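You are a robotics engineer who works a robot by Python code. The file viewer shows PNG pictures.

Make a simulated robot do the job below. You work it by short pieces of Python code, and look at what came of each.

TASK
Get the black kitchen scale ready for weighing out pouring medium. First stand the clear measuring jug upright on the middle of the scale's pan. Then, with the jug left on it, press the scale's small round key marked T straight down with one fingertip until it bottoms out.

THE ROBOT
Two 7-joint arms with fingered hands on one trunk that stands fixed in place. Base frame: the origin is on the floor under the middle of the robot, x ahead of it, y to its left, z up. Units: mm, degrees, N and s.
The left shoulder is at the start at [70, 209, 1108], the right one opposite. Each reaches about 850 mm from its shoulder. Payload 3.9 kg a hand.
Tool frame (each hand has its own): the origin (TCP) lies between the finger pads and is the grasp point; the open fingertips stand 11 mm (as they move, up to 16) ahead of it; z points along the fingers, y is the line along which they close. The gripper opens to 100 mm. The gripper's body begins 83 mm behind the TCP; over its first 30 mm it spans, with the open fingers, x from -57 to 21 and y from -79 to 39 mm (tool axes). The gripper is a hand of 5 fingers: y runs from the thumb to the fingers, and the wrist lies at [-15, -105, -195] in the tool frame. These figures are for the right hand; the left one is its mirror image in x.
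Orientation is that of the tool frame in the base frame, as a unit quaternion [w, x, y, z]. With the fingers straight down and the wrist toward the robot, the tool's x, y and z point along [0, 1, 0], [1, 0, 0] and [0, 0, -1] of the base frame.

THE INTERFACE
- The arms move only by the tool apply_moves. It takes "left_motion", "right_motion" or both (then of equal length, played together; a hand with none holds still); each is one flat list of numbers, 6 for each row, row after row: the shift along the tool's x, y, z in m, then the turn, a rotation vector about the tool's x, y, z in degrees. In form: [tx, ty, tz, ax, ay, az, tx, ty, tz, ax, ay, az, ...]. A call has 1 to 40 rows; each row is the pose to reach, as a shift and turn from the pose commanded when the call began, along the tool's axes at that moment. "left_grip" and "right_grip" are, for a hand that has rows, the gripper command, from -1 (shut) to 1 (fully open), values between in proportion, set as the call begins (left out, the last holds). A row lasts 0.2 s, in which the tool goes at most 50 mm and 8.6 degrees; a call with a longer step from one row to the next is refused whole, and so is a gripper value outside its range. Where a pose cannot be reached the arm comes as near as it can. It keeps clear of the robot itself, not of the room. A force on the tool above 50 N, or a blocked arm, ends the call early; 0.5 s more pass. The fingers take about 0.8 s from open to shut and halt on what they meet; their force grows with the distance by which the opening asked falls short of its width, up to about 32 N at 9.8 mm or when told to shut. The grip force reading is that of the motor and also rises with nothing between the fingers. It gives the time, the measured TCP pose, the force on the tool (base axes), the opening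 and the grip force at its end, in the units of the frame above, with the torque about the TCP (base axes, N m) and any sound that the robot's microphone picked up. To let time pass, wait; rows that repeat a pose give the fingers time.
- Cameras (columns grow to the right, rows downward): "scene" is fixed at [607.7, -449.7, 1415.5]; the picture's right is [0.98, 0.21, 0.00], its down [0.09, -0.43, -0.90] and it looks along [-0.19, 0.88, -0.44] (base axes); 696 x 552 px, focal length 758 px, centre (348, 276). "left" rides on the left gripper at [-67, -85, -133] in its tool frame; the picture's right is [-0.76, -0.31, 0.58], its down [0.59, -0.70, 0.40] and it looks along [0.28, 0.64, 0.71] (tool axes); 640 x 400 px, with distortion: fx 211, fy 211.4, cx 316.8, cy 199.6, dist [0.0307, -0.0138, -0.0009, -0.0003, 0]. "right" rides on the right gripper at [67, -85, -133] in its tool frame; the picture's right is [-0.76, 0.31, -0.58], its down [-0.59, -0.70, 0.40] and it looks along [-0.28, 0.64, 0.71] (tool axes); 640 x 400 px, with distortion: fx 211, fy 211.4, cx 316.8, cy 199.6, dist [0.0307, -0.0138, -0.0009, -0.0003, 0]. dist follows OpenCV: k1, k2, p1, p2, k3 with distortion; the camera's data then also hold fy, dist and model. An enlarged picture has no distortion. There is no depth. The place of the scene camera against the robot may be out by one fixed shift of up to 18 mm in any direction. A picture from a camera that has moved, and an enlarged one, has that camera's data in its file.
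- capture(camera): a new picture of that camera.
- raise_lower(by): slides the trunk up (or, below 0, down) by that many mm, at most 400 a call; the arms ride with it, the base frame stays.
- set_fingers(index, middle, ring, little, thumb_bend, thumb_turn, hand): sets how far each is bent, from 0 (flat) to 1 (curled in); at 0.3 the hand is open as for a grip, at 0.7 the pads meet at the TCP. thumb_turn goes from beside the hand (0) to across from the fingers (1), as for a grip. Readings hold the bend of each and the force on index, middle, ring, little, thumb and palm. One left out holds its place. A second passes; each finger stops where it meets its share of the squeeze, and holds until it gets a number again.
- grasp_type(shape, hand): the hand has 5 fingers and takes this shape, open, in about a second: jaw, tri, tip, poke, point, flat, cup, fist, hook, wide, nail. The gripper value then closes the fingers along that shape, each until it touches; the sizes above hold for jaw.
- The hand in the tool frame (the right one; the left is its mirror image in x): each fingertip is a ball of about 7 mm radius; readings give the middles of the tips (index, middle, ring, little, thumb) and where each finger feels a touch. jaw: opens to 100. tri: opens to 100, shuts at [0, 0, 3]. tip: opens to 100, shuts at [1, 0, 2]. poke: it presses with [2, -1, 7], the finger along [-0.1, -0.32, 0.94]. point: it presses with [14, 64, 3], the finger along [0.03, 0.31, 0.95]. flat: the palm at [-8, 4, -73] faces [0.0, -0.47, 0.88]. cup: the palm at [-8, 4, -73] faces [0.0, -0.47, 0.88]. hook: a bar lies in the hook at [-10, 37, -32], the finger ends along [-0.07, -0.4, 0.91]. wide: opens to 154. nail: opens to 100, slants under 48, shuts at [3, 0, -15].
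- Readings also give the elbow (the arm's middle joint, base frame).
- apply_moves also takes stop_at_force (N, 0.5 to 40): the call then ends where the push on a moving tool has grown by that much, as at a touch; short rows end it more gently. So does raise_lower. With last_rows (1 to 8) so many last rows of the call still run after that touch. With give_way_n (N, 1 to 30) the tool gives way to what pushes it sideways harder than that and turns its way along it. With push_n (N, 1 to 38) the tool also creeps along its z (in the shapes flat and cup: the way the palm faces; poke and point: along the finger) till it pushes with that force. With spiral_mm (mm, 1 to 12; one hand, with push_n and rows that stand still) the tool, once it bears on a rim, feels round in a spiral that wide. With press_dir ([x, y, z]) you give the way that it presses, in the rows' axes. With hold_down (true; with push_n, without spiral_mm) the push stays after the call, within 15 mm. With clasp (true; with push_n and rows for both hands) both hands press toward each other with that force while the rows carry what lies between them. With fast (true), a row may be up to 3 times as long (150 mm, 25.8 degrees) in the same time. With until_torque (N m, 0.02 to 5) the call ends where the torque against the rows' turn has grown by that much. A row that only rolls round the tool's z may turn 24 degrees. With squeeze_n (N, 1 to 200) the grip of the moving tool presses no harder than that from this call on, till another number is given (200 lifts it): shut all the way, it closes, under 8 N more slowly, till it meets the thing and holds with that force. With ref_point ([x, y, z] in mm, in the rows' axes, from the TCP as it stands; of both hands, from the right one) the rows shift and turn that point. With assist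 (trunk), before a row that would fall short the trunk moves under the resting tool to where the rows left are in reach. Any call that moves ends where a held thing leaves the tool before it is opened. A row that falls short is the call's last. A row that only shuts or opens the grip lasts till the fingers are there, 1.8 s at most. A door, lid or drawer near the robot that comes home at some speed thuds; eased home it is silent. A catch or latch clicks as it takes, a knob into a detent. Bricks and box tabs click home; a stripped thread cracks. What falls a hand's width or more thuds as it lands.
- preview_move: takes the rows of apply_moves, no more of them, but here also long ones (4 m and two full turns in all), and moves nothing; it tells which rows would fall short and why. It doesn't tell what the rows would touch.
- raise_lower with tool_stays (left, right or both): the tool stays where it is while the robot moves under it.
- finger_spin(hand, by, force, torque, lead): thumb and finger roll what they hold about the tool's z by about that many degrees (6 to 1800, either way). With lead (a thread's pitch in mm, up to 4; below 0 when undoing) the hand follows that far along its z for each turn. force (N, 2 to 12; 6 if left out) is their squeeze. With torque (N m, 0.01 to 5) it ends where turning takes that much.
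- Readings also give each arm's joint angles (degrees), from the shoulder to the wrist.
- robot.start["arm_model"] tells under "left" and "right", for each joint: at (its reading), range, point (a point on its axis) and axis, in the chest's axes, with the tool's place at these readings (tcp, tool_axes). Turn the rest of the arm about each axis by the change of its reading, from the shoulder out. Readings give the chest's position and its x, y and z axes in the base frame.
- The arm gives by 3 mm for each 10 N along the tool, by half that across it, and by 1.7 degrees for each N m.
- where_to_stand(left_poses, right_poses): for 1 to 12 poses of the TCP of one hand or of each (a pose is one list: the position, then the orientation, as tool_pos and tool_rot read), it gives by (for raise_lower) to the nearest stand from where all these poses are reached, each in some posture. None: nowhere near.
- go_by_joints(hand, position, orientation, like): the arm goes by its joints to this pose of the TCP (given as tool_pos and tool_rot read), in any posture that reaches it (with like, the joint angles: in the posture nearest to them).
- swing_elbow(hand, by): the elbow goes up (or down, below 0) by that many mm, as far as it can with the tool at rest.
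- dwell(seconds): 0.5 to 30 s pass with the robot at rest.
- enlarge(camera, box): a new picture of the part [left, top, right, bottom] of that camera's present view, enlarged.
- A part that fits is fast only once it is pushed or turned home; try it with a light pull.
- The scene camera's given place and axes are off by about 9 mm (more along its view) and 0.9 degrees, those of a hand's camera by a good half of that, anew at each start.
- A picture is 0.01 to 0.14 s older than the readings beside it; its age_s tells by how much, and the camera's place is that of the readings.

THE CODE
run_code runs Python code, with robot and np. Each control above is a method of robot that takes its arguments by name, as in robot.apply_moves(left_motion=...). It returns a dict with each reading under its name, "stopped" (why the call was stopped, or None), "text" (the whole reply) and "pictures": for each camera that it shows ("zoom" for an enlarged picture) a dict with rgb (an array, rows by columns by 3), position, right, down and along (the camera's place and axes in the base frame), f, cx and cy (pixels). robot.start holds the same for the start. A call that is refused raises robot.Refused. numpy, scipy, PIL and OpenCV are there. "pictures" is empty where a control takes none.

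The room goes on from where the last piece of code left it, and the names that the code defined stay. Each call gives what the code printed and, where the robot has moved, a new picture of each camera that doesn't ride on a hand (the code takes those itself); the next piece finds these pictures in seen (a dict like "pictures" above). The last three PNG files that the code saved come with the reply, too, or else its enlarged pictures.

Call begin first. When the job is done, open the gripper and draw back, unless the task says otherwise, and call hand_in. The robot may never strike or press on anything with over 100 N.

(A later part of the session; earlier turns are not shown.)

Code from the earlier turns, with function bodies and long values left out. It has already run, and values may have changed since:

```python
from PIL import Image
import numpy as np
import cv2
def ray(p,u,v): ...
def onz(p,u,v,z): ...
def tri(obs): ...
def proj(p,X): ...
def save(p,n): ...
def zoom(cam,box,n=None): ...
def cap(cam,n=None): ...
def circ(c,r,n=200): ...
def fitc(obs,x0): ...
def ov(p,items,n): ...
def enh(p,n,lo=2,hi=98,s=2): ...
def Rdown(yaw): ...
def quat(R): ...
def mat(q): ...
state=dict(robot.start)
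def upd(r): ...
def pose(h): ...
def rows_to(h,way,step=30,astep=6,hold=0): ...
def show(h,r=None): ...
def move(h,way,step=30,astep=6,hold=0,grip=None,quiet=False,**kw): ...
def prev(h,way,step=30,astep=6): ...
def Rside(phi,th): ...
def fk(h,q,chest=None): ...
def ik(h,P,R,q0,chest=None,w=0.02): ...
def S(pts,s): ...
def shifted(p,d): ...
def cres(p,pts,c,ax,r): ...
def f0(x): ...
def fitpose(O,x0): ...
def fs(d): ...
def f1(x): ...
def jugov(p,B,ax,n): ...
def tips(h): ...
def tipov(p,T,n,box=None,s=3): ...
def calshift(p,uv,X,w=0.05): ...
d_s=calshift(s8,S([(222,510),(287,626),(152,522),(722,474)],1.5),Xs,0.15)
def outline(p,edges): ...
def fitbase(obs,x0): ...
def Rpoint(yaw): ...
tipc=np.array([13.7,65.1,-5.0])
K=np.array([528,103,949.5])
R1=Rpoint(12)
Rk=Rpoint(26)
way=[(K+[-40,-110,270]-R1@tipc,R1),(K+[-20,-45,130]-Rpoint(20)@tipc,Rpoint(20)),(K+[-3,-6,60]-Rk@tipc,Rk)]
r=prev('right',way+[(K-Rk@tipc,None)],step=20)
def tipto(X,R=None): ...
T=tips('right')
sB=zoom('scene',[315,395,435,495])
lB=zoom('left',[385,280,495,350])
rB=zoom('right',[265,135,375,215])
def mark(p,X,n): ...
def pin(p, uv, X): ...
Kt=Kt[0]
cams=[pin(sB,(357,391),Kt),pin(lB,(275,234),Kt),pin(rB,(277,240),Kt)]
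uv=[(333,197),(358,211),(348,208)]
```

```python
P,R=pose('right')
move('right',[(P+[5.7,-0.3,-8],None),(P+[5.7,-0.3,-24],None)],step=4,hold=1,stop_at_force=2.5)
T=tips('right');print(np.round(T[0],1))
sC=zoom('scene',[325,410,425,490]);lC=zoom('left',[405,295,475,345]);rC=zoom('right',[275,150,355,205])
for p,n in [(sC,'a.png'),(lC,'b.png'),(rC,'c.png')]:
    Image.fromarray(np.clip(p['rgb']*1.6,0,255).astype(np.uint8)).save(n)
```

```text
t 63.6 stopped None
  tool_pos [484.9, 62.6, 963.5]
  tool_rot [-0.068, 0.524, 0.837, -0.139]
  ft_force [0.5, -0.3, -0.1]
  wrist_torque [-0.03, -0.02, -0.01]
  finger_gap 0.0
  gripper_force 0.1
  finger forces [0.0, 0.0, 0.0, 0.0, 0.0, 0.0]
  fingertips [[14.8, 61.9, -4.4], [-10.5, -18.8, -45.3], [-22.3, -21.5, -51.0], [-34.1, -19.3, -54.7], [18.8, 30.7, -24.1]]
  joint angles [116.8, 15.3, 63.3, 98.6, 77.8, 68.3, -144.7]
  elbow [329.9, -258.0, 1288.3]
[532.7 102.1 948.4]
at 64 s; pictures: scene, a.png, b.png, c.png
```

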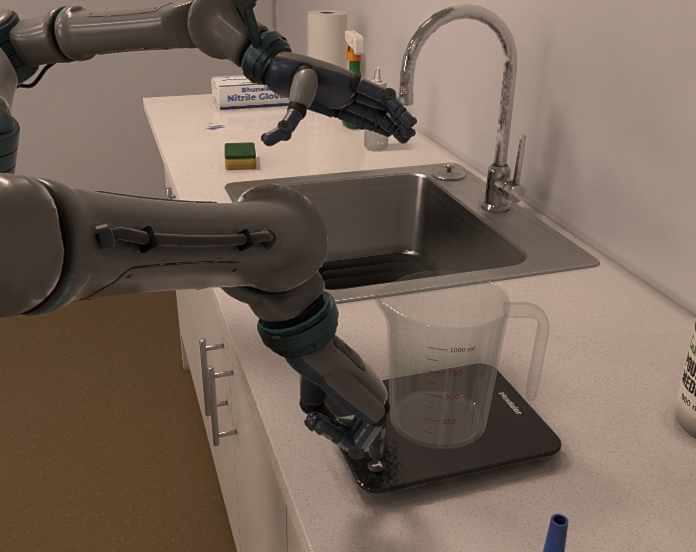

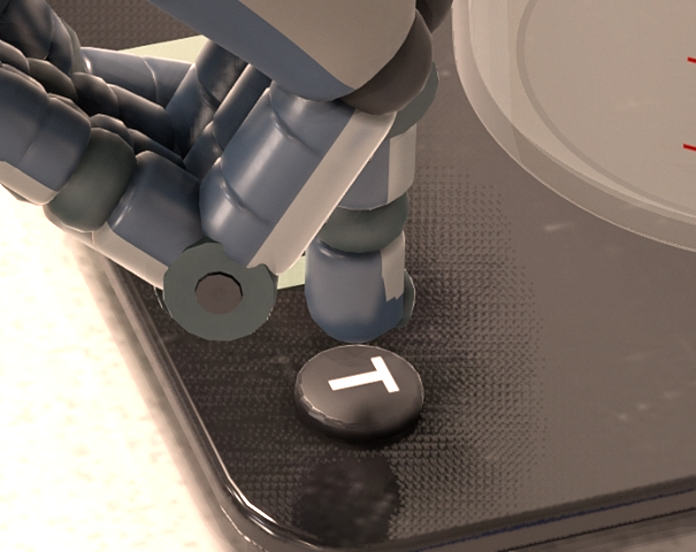

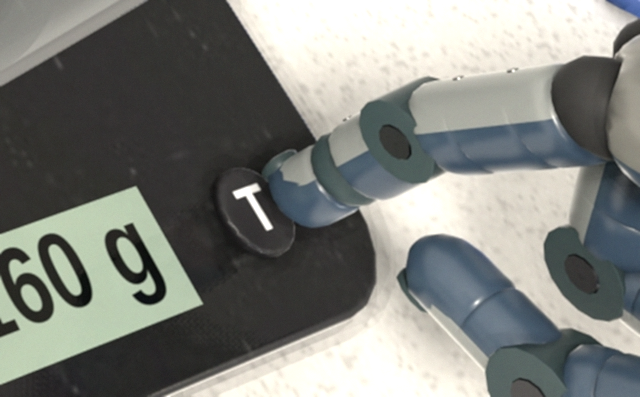

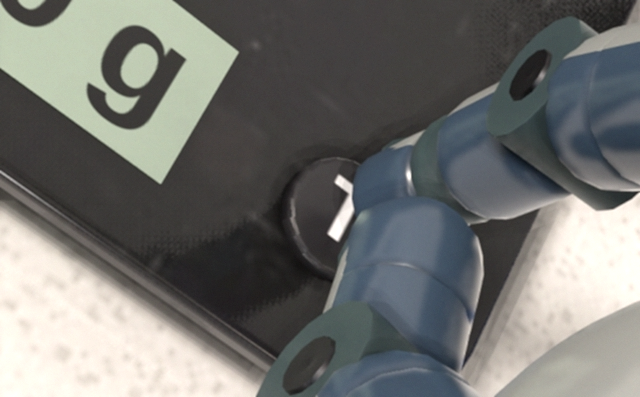

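```python
cams=[pin(sC,(360,385),Kt),pin(lC,(257,211),Kt),pin(rC,(343,215),Kt)]
uv=[(355,293),(302,193),(400,197)]
for idx in [(0,1),(0,2),(0,1,2)]:
    X,e=tri([(cams[i],*uv[i]) for i in idx]);print(idx,np.round(X-Kt,1),e)
off=X-Kt
assert np.hypot(off[0],off[1])<4
P,R=pose('right')
c=np.array([-off[0],-off[1],0])
move('right',[(P+c+[0,0,-2],None),(P+c+[0,0,-13],None)],step=0.7,stop_at_force=1.5)
print(state['text'])
sD=zoom('scene',[325,410,425,490]);lD=zoom('left',[385,295,475,355])
for p,n in [(sD,'a.png'),(lD,'b.png')]:
    Image.fromarray(np.clip(p['rgb']*1.6,0,255).astype(np.uint8)).save(n)
```

```text
(0, 1) [-0.9 -0.4 15.9] [0.1, 0.1]
(0, 2) [-1.1 -0.7 15.8] [0.4, 0.4]
(0, 1, 2) [-1.1 -0.6 15.7] [0.3, 0.1, 0.4]
t 68.3 stopped stopped in row 20 (right hand): the force on the tool changed by as much as was asked; the commanded pose now lies on the row's line, as far along as the tool got
  tool_pos [485.3, 63.5, 952.6]
  tool_rot [-0.067, 0.524, 0.838, -0.138]
  ft_force [0.0, 0.0, 1.3]
  wrist_torque [0.06, -0.02, 0.01]
  finger_gap 0.0
  gripper_force 0.1
  finger forces [1.3, 0.0, 0.0, 0.1, 0.0, 0.0]
  fingertips [[13.6, 62.3, -3.0], [-10.5, -18.8, -45.3], [-22.3, -21.5, -51.0], [-34.1, -19.3, -54.7], [18.8, 30.7, -24.1]]
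  joint angles [115.6, 14.8, 62.7, 98.3, 76.8, 67.1, -143.5]
  elbow [333.9, -255.4, 1285.1]
time_s: 68.3
left_tool_pos: [449.8, 350.1, 1170.6]
left_tool_rot: [0.366, 0.451, 0.786, -0.211]
left_ft_force: [0.3, -0.6, 0.6]
left_wrist_torque: [-0.02, 0.0, -0.03]
left_finger_gap: 153.3
left_gripper_force: 0.1
left_shape: wide
left_bend: [0.11, 0.13, 0.1, 0.0, 0.0, 1.0]
left_finger forces: [0.0, 0.1, 0.0, 0.0, 0.0, 0.1]
left_fingertips: [[-6.5, 82.5, -20.2], [11.5, 83.2, -16.0], [26.8, 83.5, -20.8], [46.5, 75.6, -43.0], [0.1, -84.7, -14.0]]
left_joint angles: [72.1, 123.1, 123.1, 128.8, 104.5, 45.1, -137.0]
left_elbow: [-56.5, 464.5, 1231.9]
right_tool_pos: [485.3, 63.5, 952.6]
right_tool_rot: [-0.067, 0.524, 0.838, -0.138]
right_ft_force: [0.0, 0.0, 1.3]
right_wrist_torque: [0.06, -0.02, 0.01]
right_finger_gap: 0.0
right_gripper_force: 0.1
right_shape: point
right_bend: [0.26, 1.0, 1.0, 1.0, 1.0, 0.86]
right_finger forces: [1.3, 0.0, 0.0, 0.1, 0.0, 0.0]
right_fingertips: [[13.6, 62.3, -3.0], [-10.5, -18.8, -45.3], [-22.3, -21.5, -51.0], [-34.1, -19.3, -54.7], [18.8, 30.7, -24.1]]
right_touch: [[15.1, 66.3, 2.3], -, -, -, -]
right_joint angles: [115.6, 14.8, 62.7, 98.3, 76.8, 67.1, -143.5]
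right_elbow: [333.9, -255.4, 1285.1]
right joints allow a turn about the tool's z of: [80.0, -20.0]
trunk travel left (down, up): [-815.0, 25.0]
chest position: [-0.4, -0.4, 1173.8]
chest axes: [[1.0, 0.0, 0.0001], [0.0, 1.0, 0.0], [-0.0001, 0.0, 1.0]]
heard: click
stopped in row 20 (right hand): the force on the tool changed by as much as was asked; the commanded pose now lies on the row's line, as far along as the tool got
at 68 s; pictures: scene, a.png, b.png
```

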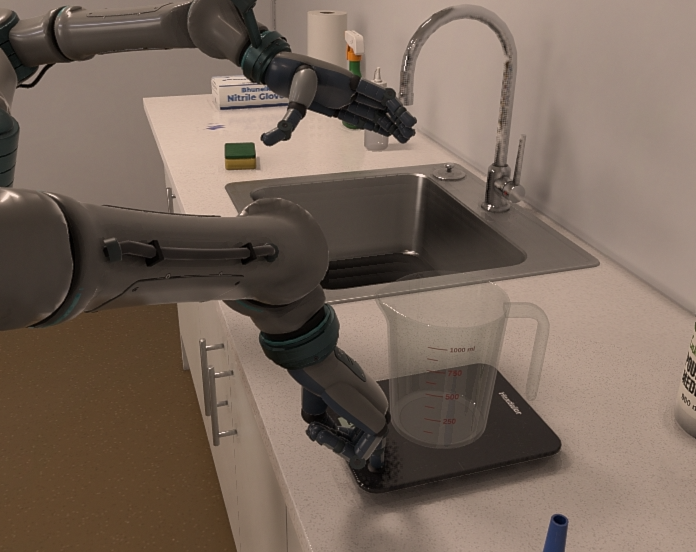

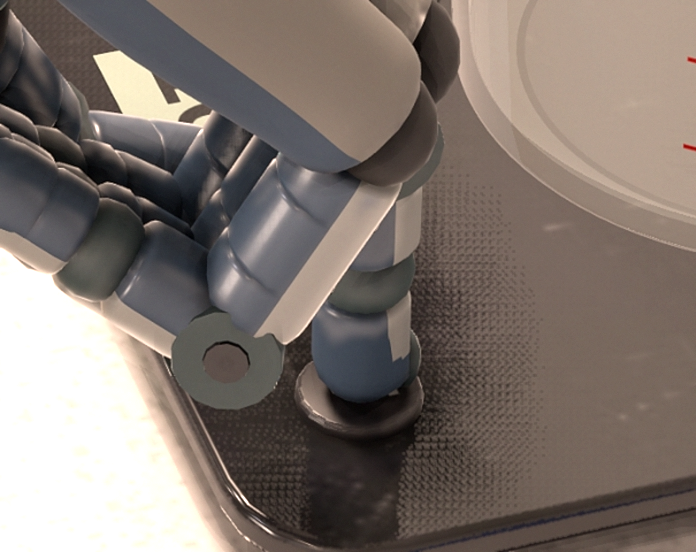

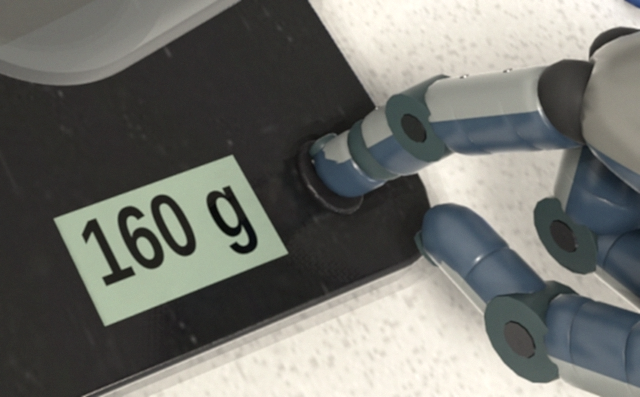

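```python
ims=[sD]
for i in range(2):
    P,R=pose('right')
    move('right',[(P+[0,0,-3],None)],step=0.4,stop_at_force=2.5,quiet=True)
    print(state['stopped'],state['right_tool_pos'],state['right_ft_force'],state['right_finger forces'],np.round(tips('right')[0],1),[l for l in state['text'].split('\n') if 'heard' in l])
    ims.append(zoom('scene',[325,410,425,490]))
    if state['right_finger forces'][0]>5: break
lE=zoom('left',[385,295,475,355],'b.png')
row=np.concatenate([np.clip(p['rgb'][300:470,270:450]*1.7,0,255).astype(np.uint8) for p in [sC]+ims],1)
Image.fromarray(row).resize((row.shape[1]*2,row.shape[0]*2),Image.BICUBIC).save('a.png')
```

```text
stopped in row 7 (right hand): the force on the tool changed by as much as was asked; the commanded pose now lies on the row's line, as far along as the tool got [485.8, 63.9, 951.6] [-0.6, -1.0, 1.5] [2.0, 0.0, 0.0, 0.1, 0.0, 0.1] [534.1 102.3 935.4] []
stopped in row 6 (right hand): the force on the tool changed by as much as was asked; the commanded pose now lies on the row's line, as far along as the tool got [485.4, 64.0, 951.2] [-0.8, -0.5, 1.8] [1.6, 0.0, 0.0, 0.0, 0.0, 0.0] [533.4 103.  936.9] []
at 72 s; pictures: scene, b.png, a.png
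```

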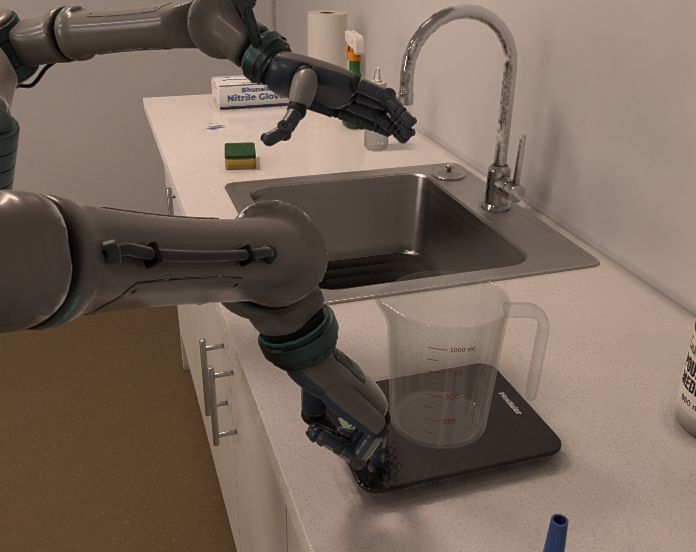

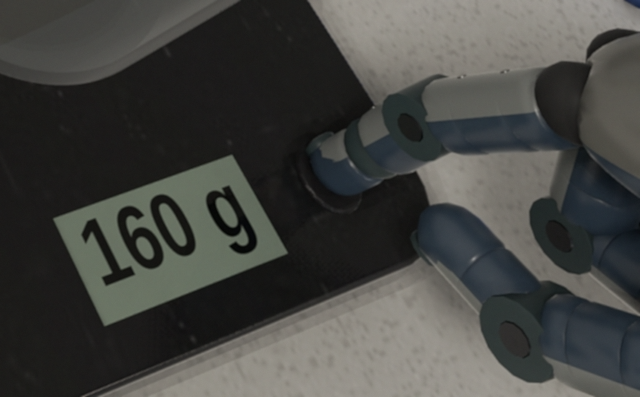

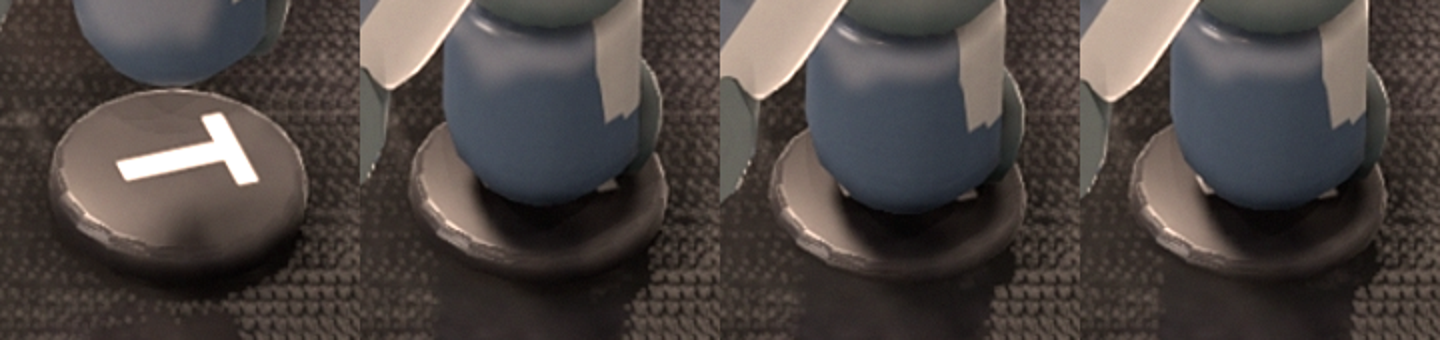

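```python
r=upd(robot.apply_moves(right_motion=[0.]*6*8,push_n=6))
print(r['stopped'],r['right_tool_pos'],r['right_ft_force'],r.get('right_mean force'),r['right_finger forces'],np.round(tips('right')[0],1),[l for l in r['text'].split('\n') if 'heard' in l])
ims.append(zoom('scene',[325,410,425,490]))
lE=zoom('left',[385,295,475,355],'b.png')
row=np.concatenate([np.clip(p['rgb'][300:470,270:450]*1.7,0,255).astype(np.uint8) for p in [sC]+ims[1:]],1)
Image.fromarray(row).resize((row.shape[1]*2,row.shape[0]*2),Image.BICUBIC).save('a.png')
```

```text
None [486.5, 63.3, 949.9] [-0.5, -1.3, 6.3] [-0.41, -1.11, 4.82] [6.1, 0.0, 0.0, 0.1, 0.0, 0.0] [534.7 101.9 933.6] []
at 74 s; pictures: scene, b.png, a.png
```

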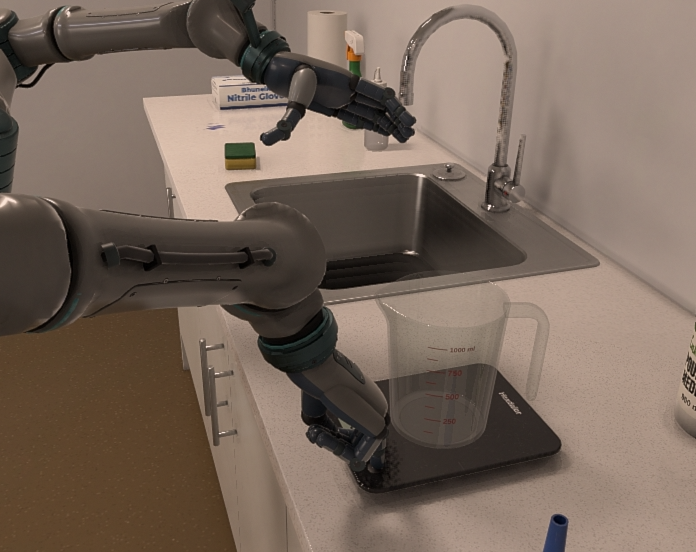

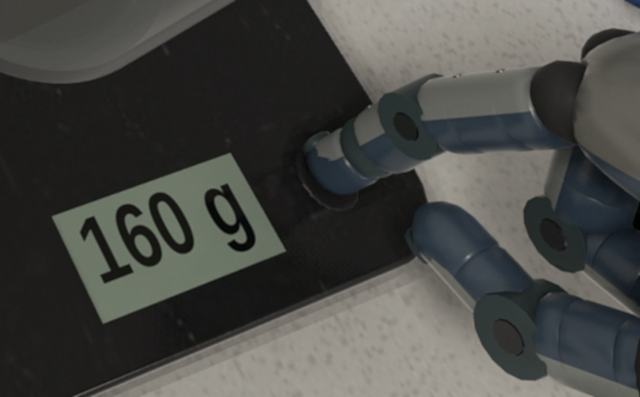

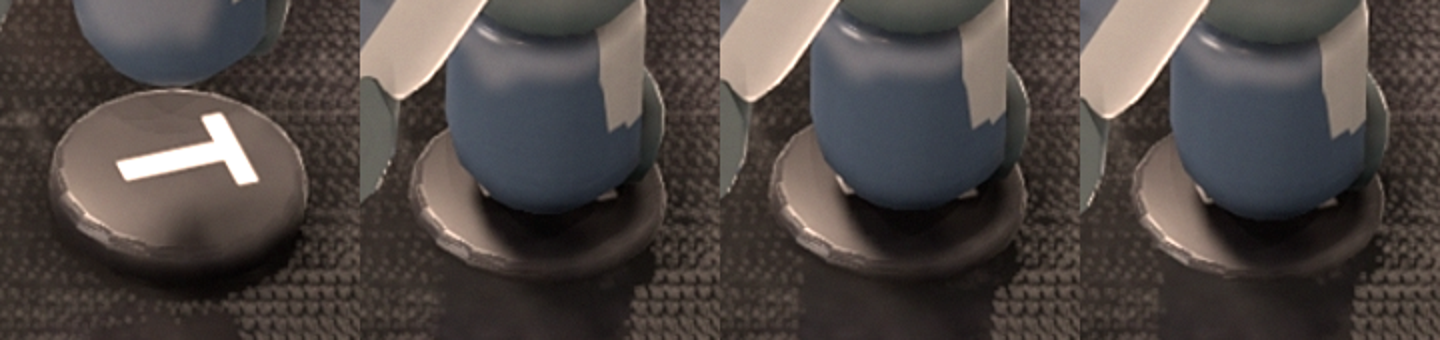

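```python
r=upd(robot.apply_moves(right_motion=[0.]*6*6,push_n=9))
print(r['stopped'],r['right_tool_pos'],r['right_ft_force'],r.get('right_mean force'),r['right_finger forces'],np.round(tips('right')[0],1),[l for l in r['text'].split('\n') if 'heard' in l])
ims.append(zoom('scene',[325,410,425,490]))
row=np.concatenate([np.clip(p['rgb'][340:460,280:440]*1.7,0,255).astype(np.uint8) for p in ims[-3:]],1)
Image.fromarray(row).resize((row.shape[1]*3,row.shape[0]*3),Image.BICUBIC).save('a.png')
def g(p): return cv2.cvtColor(p['rgb'],cv2.COLOR_RGB2GRAY).astype(np.float32)
ref=g(ims[-2])[398:432,298:335]
for p in [sC]+ims:
    m=cv2.matchTemplate(g(p)[375:445,290:345],ref,cv2.TM_CCOEFF_NORMED);iy,ix=np.unravel_index(m.argmax(),m.shape);print(iy-23,ix-8,round(float(m.max()),2))
```

```text
None [486.6, 64.5, 949.9] [-0.8, -2.5, 8.9] [-1.17, -2.2, 8.29] [8.7, 0.1, 0.0, 0.0, 0.0, 0.1] [535.2 103.8 935.7] []
-11 0 0.76
-8 0 0.92
-3 0 0.94
-4 0 0.95
0 0 1.0
0 0 0.98
at 75 s; pictures: scene, a.png
```

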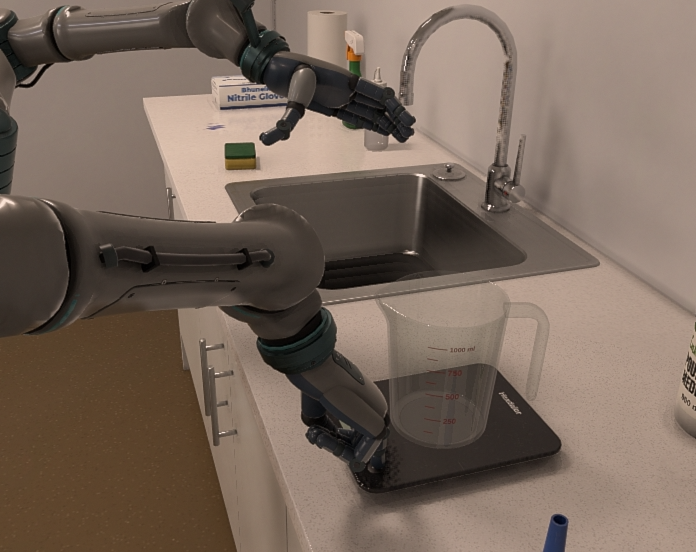

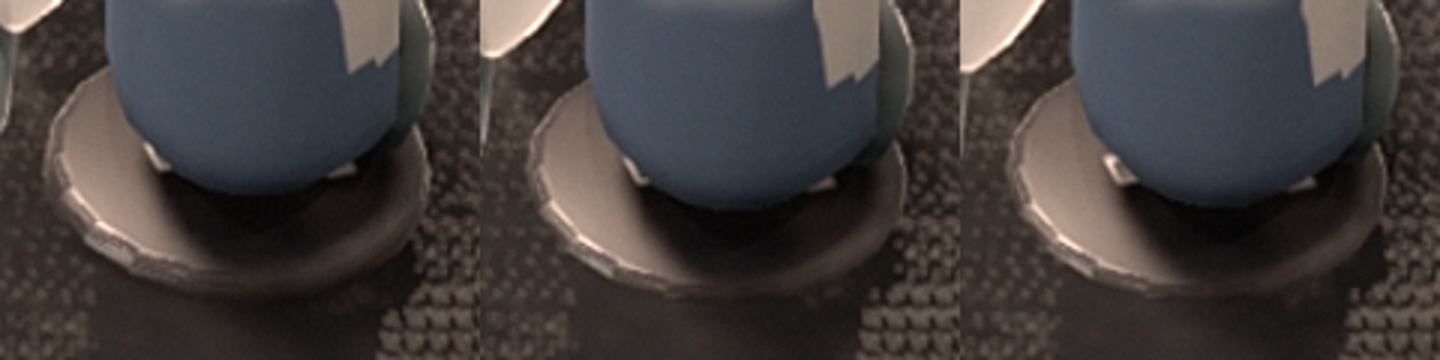

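```python
P,R=pose('right')
move('right',[(P+[0,0,12],None)],step=3,quiet=True);print([l for l in state['text'].split('\n') if 'heard' in l],state['right_finger forces'])
P,R=pose('right')
move('right',[(P+[0,0,25],None),(P+[-15,-30,80],None)],step=12,quiet=True);print(state['stopped'],state['right_tool_pos'])
r=upd(robot.dwell(seconds=2))
lF=zoom('left',[330,210,490,370],'b.png')
```

```text
[] [0.0, 0.1, 0.1, 0.0, 0.0, 0.0]
None [472.8, 34.8, 1037.7]
at 81 s; pictures: scene, b.png
```

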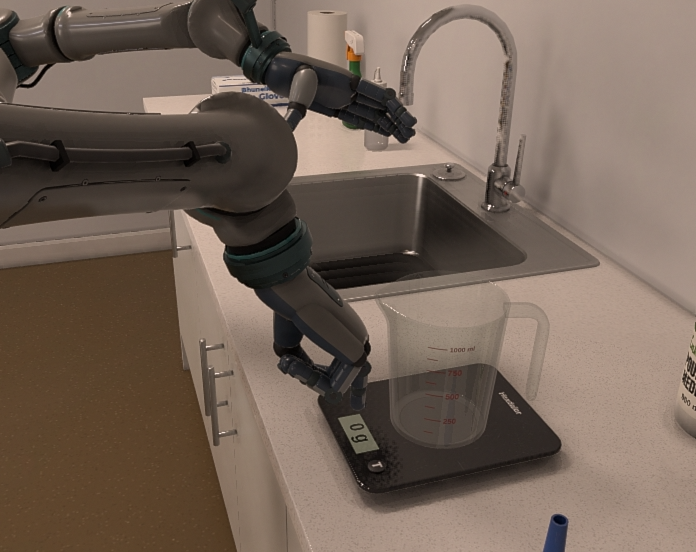

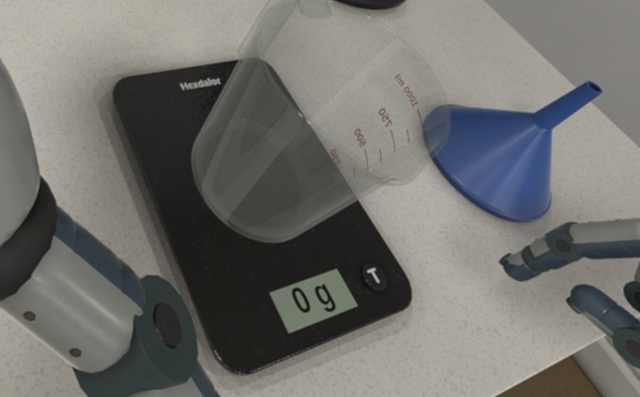

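```python
way=[([420,-70,1220],Rpoint(8))]
r=prev('right',way,step=18)
move('right',way,step=18,astep=4,quiet=True);print(state['stopped'],state['right_tool_pos'])
r=upd(robot.grasp_type(shape='jaw',hand='right'));print(state['right_finger_gap'],state['left_finger_gap'])
r=upd(robot.dwell(seconds=2))
sF=zoom('scene',[300,260,600,510],'a.png');rF=cap('right','right.png')
```

```text
every row is in reach
right fingertips at the last pose, as now bent (base frame): [[479.0, -47.0, 1204.0], [418.0, -78.0, 1269.0], [419.0, -91.0, 1276.0], [425.0, -101.0, 1279.0], [454.0, -46.0, 1233.0]]
None [420.8, -70.5, 1220.6]
98.1 153.3
at 87 s; pictures: scene, a.png, right.png
```

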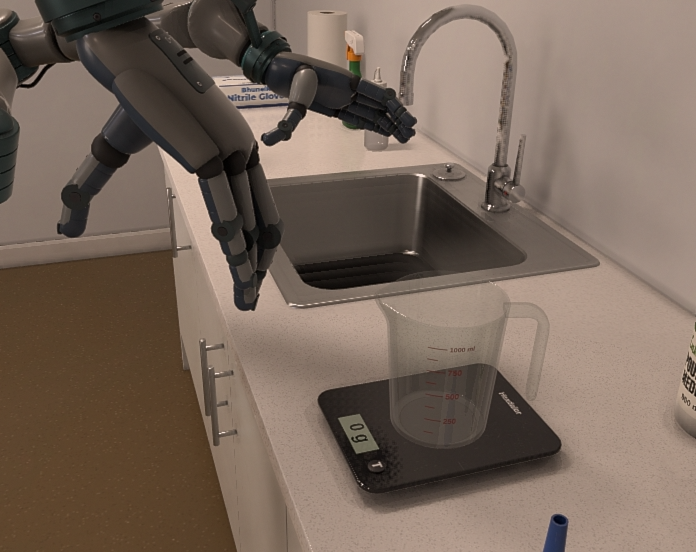

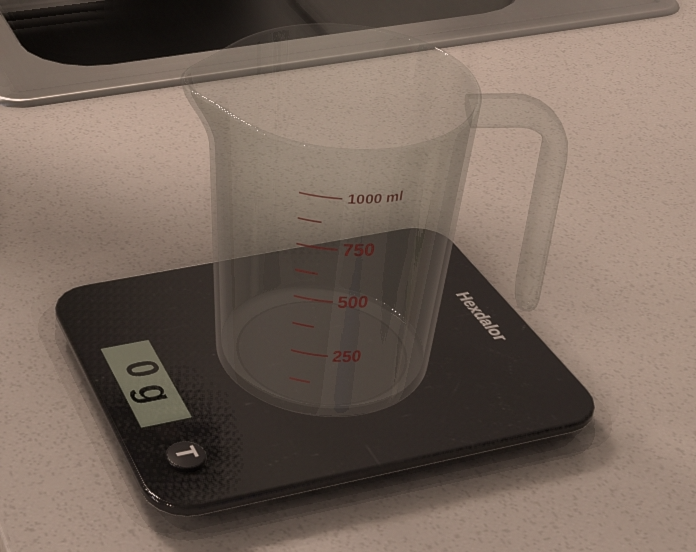

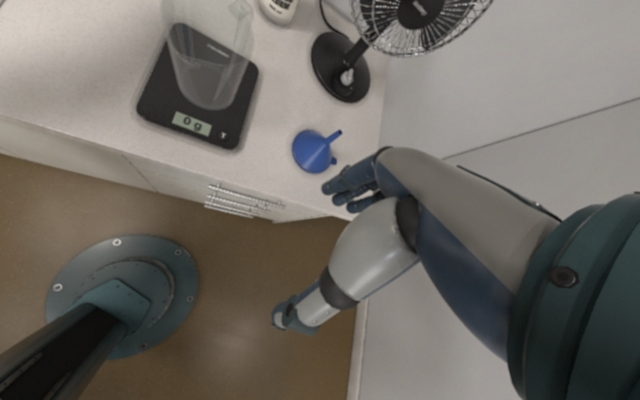

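Request:
hand_in()

```text
Handed in.
```

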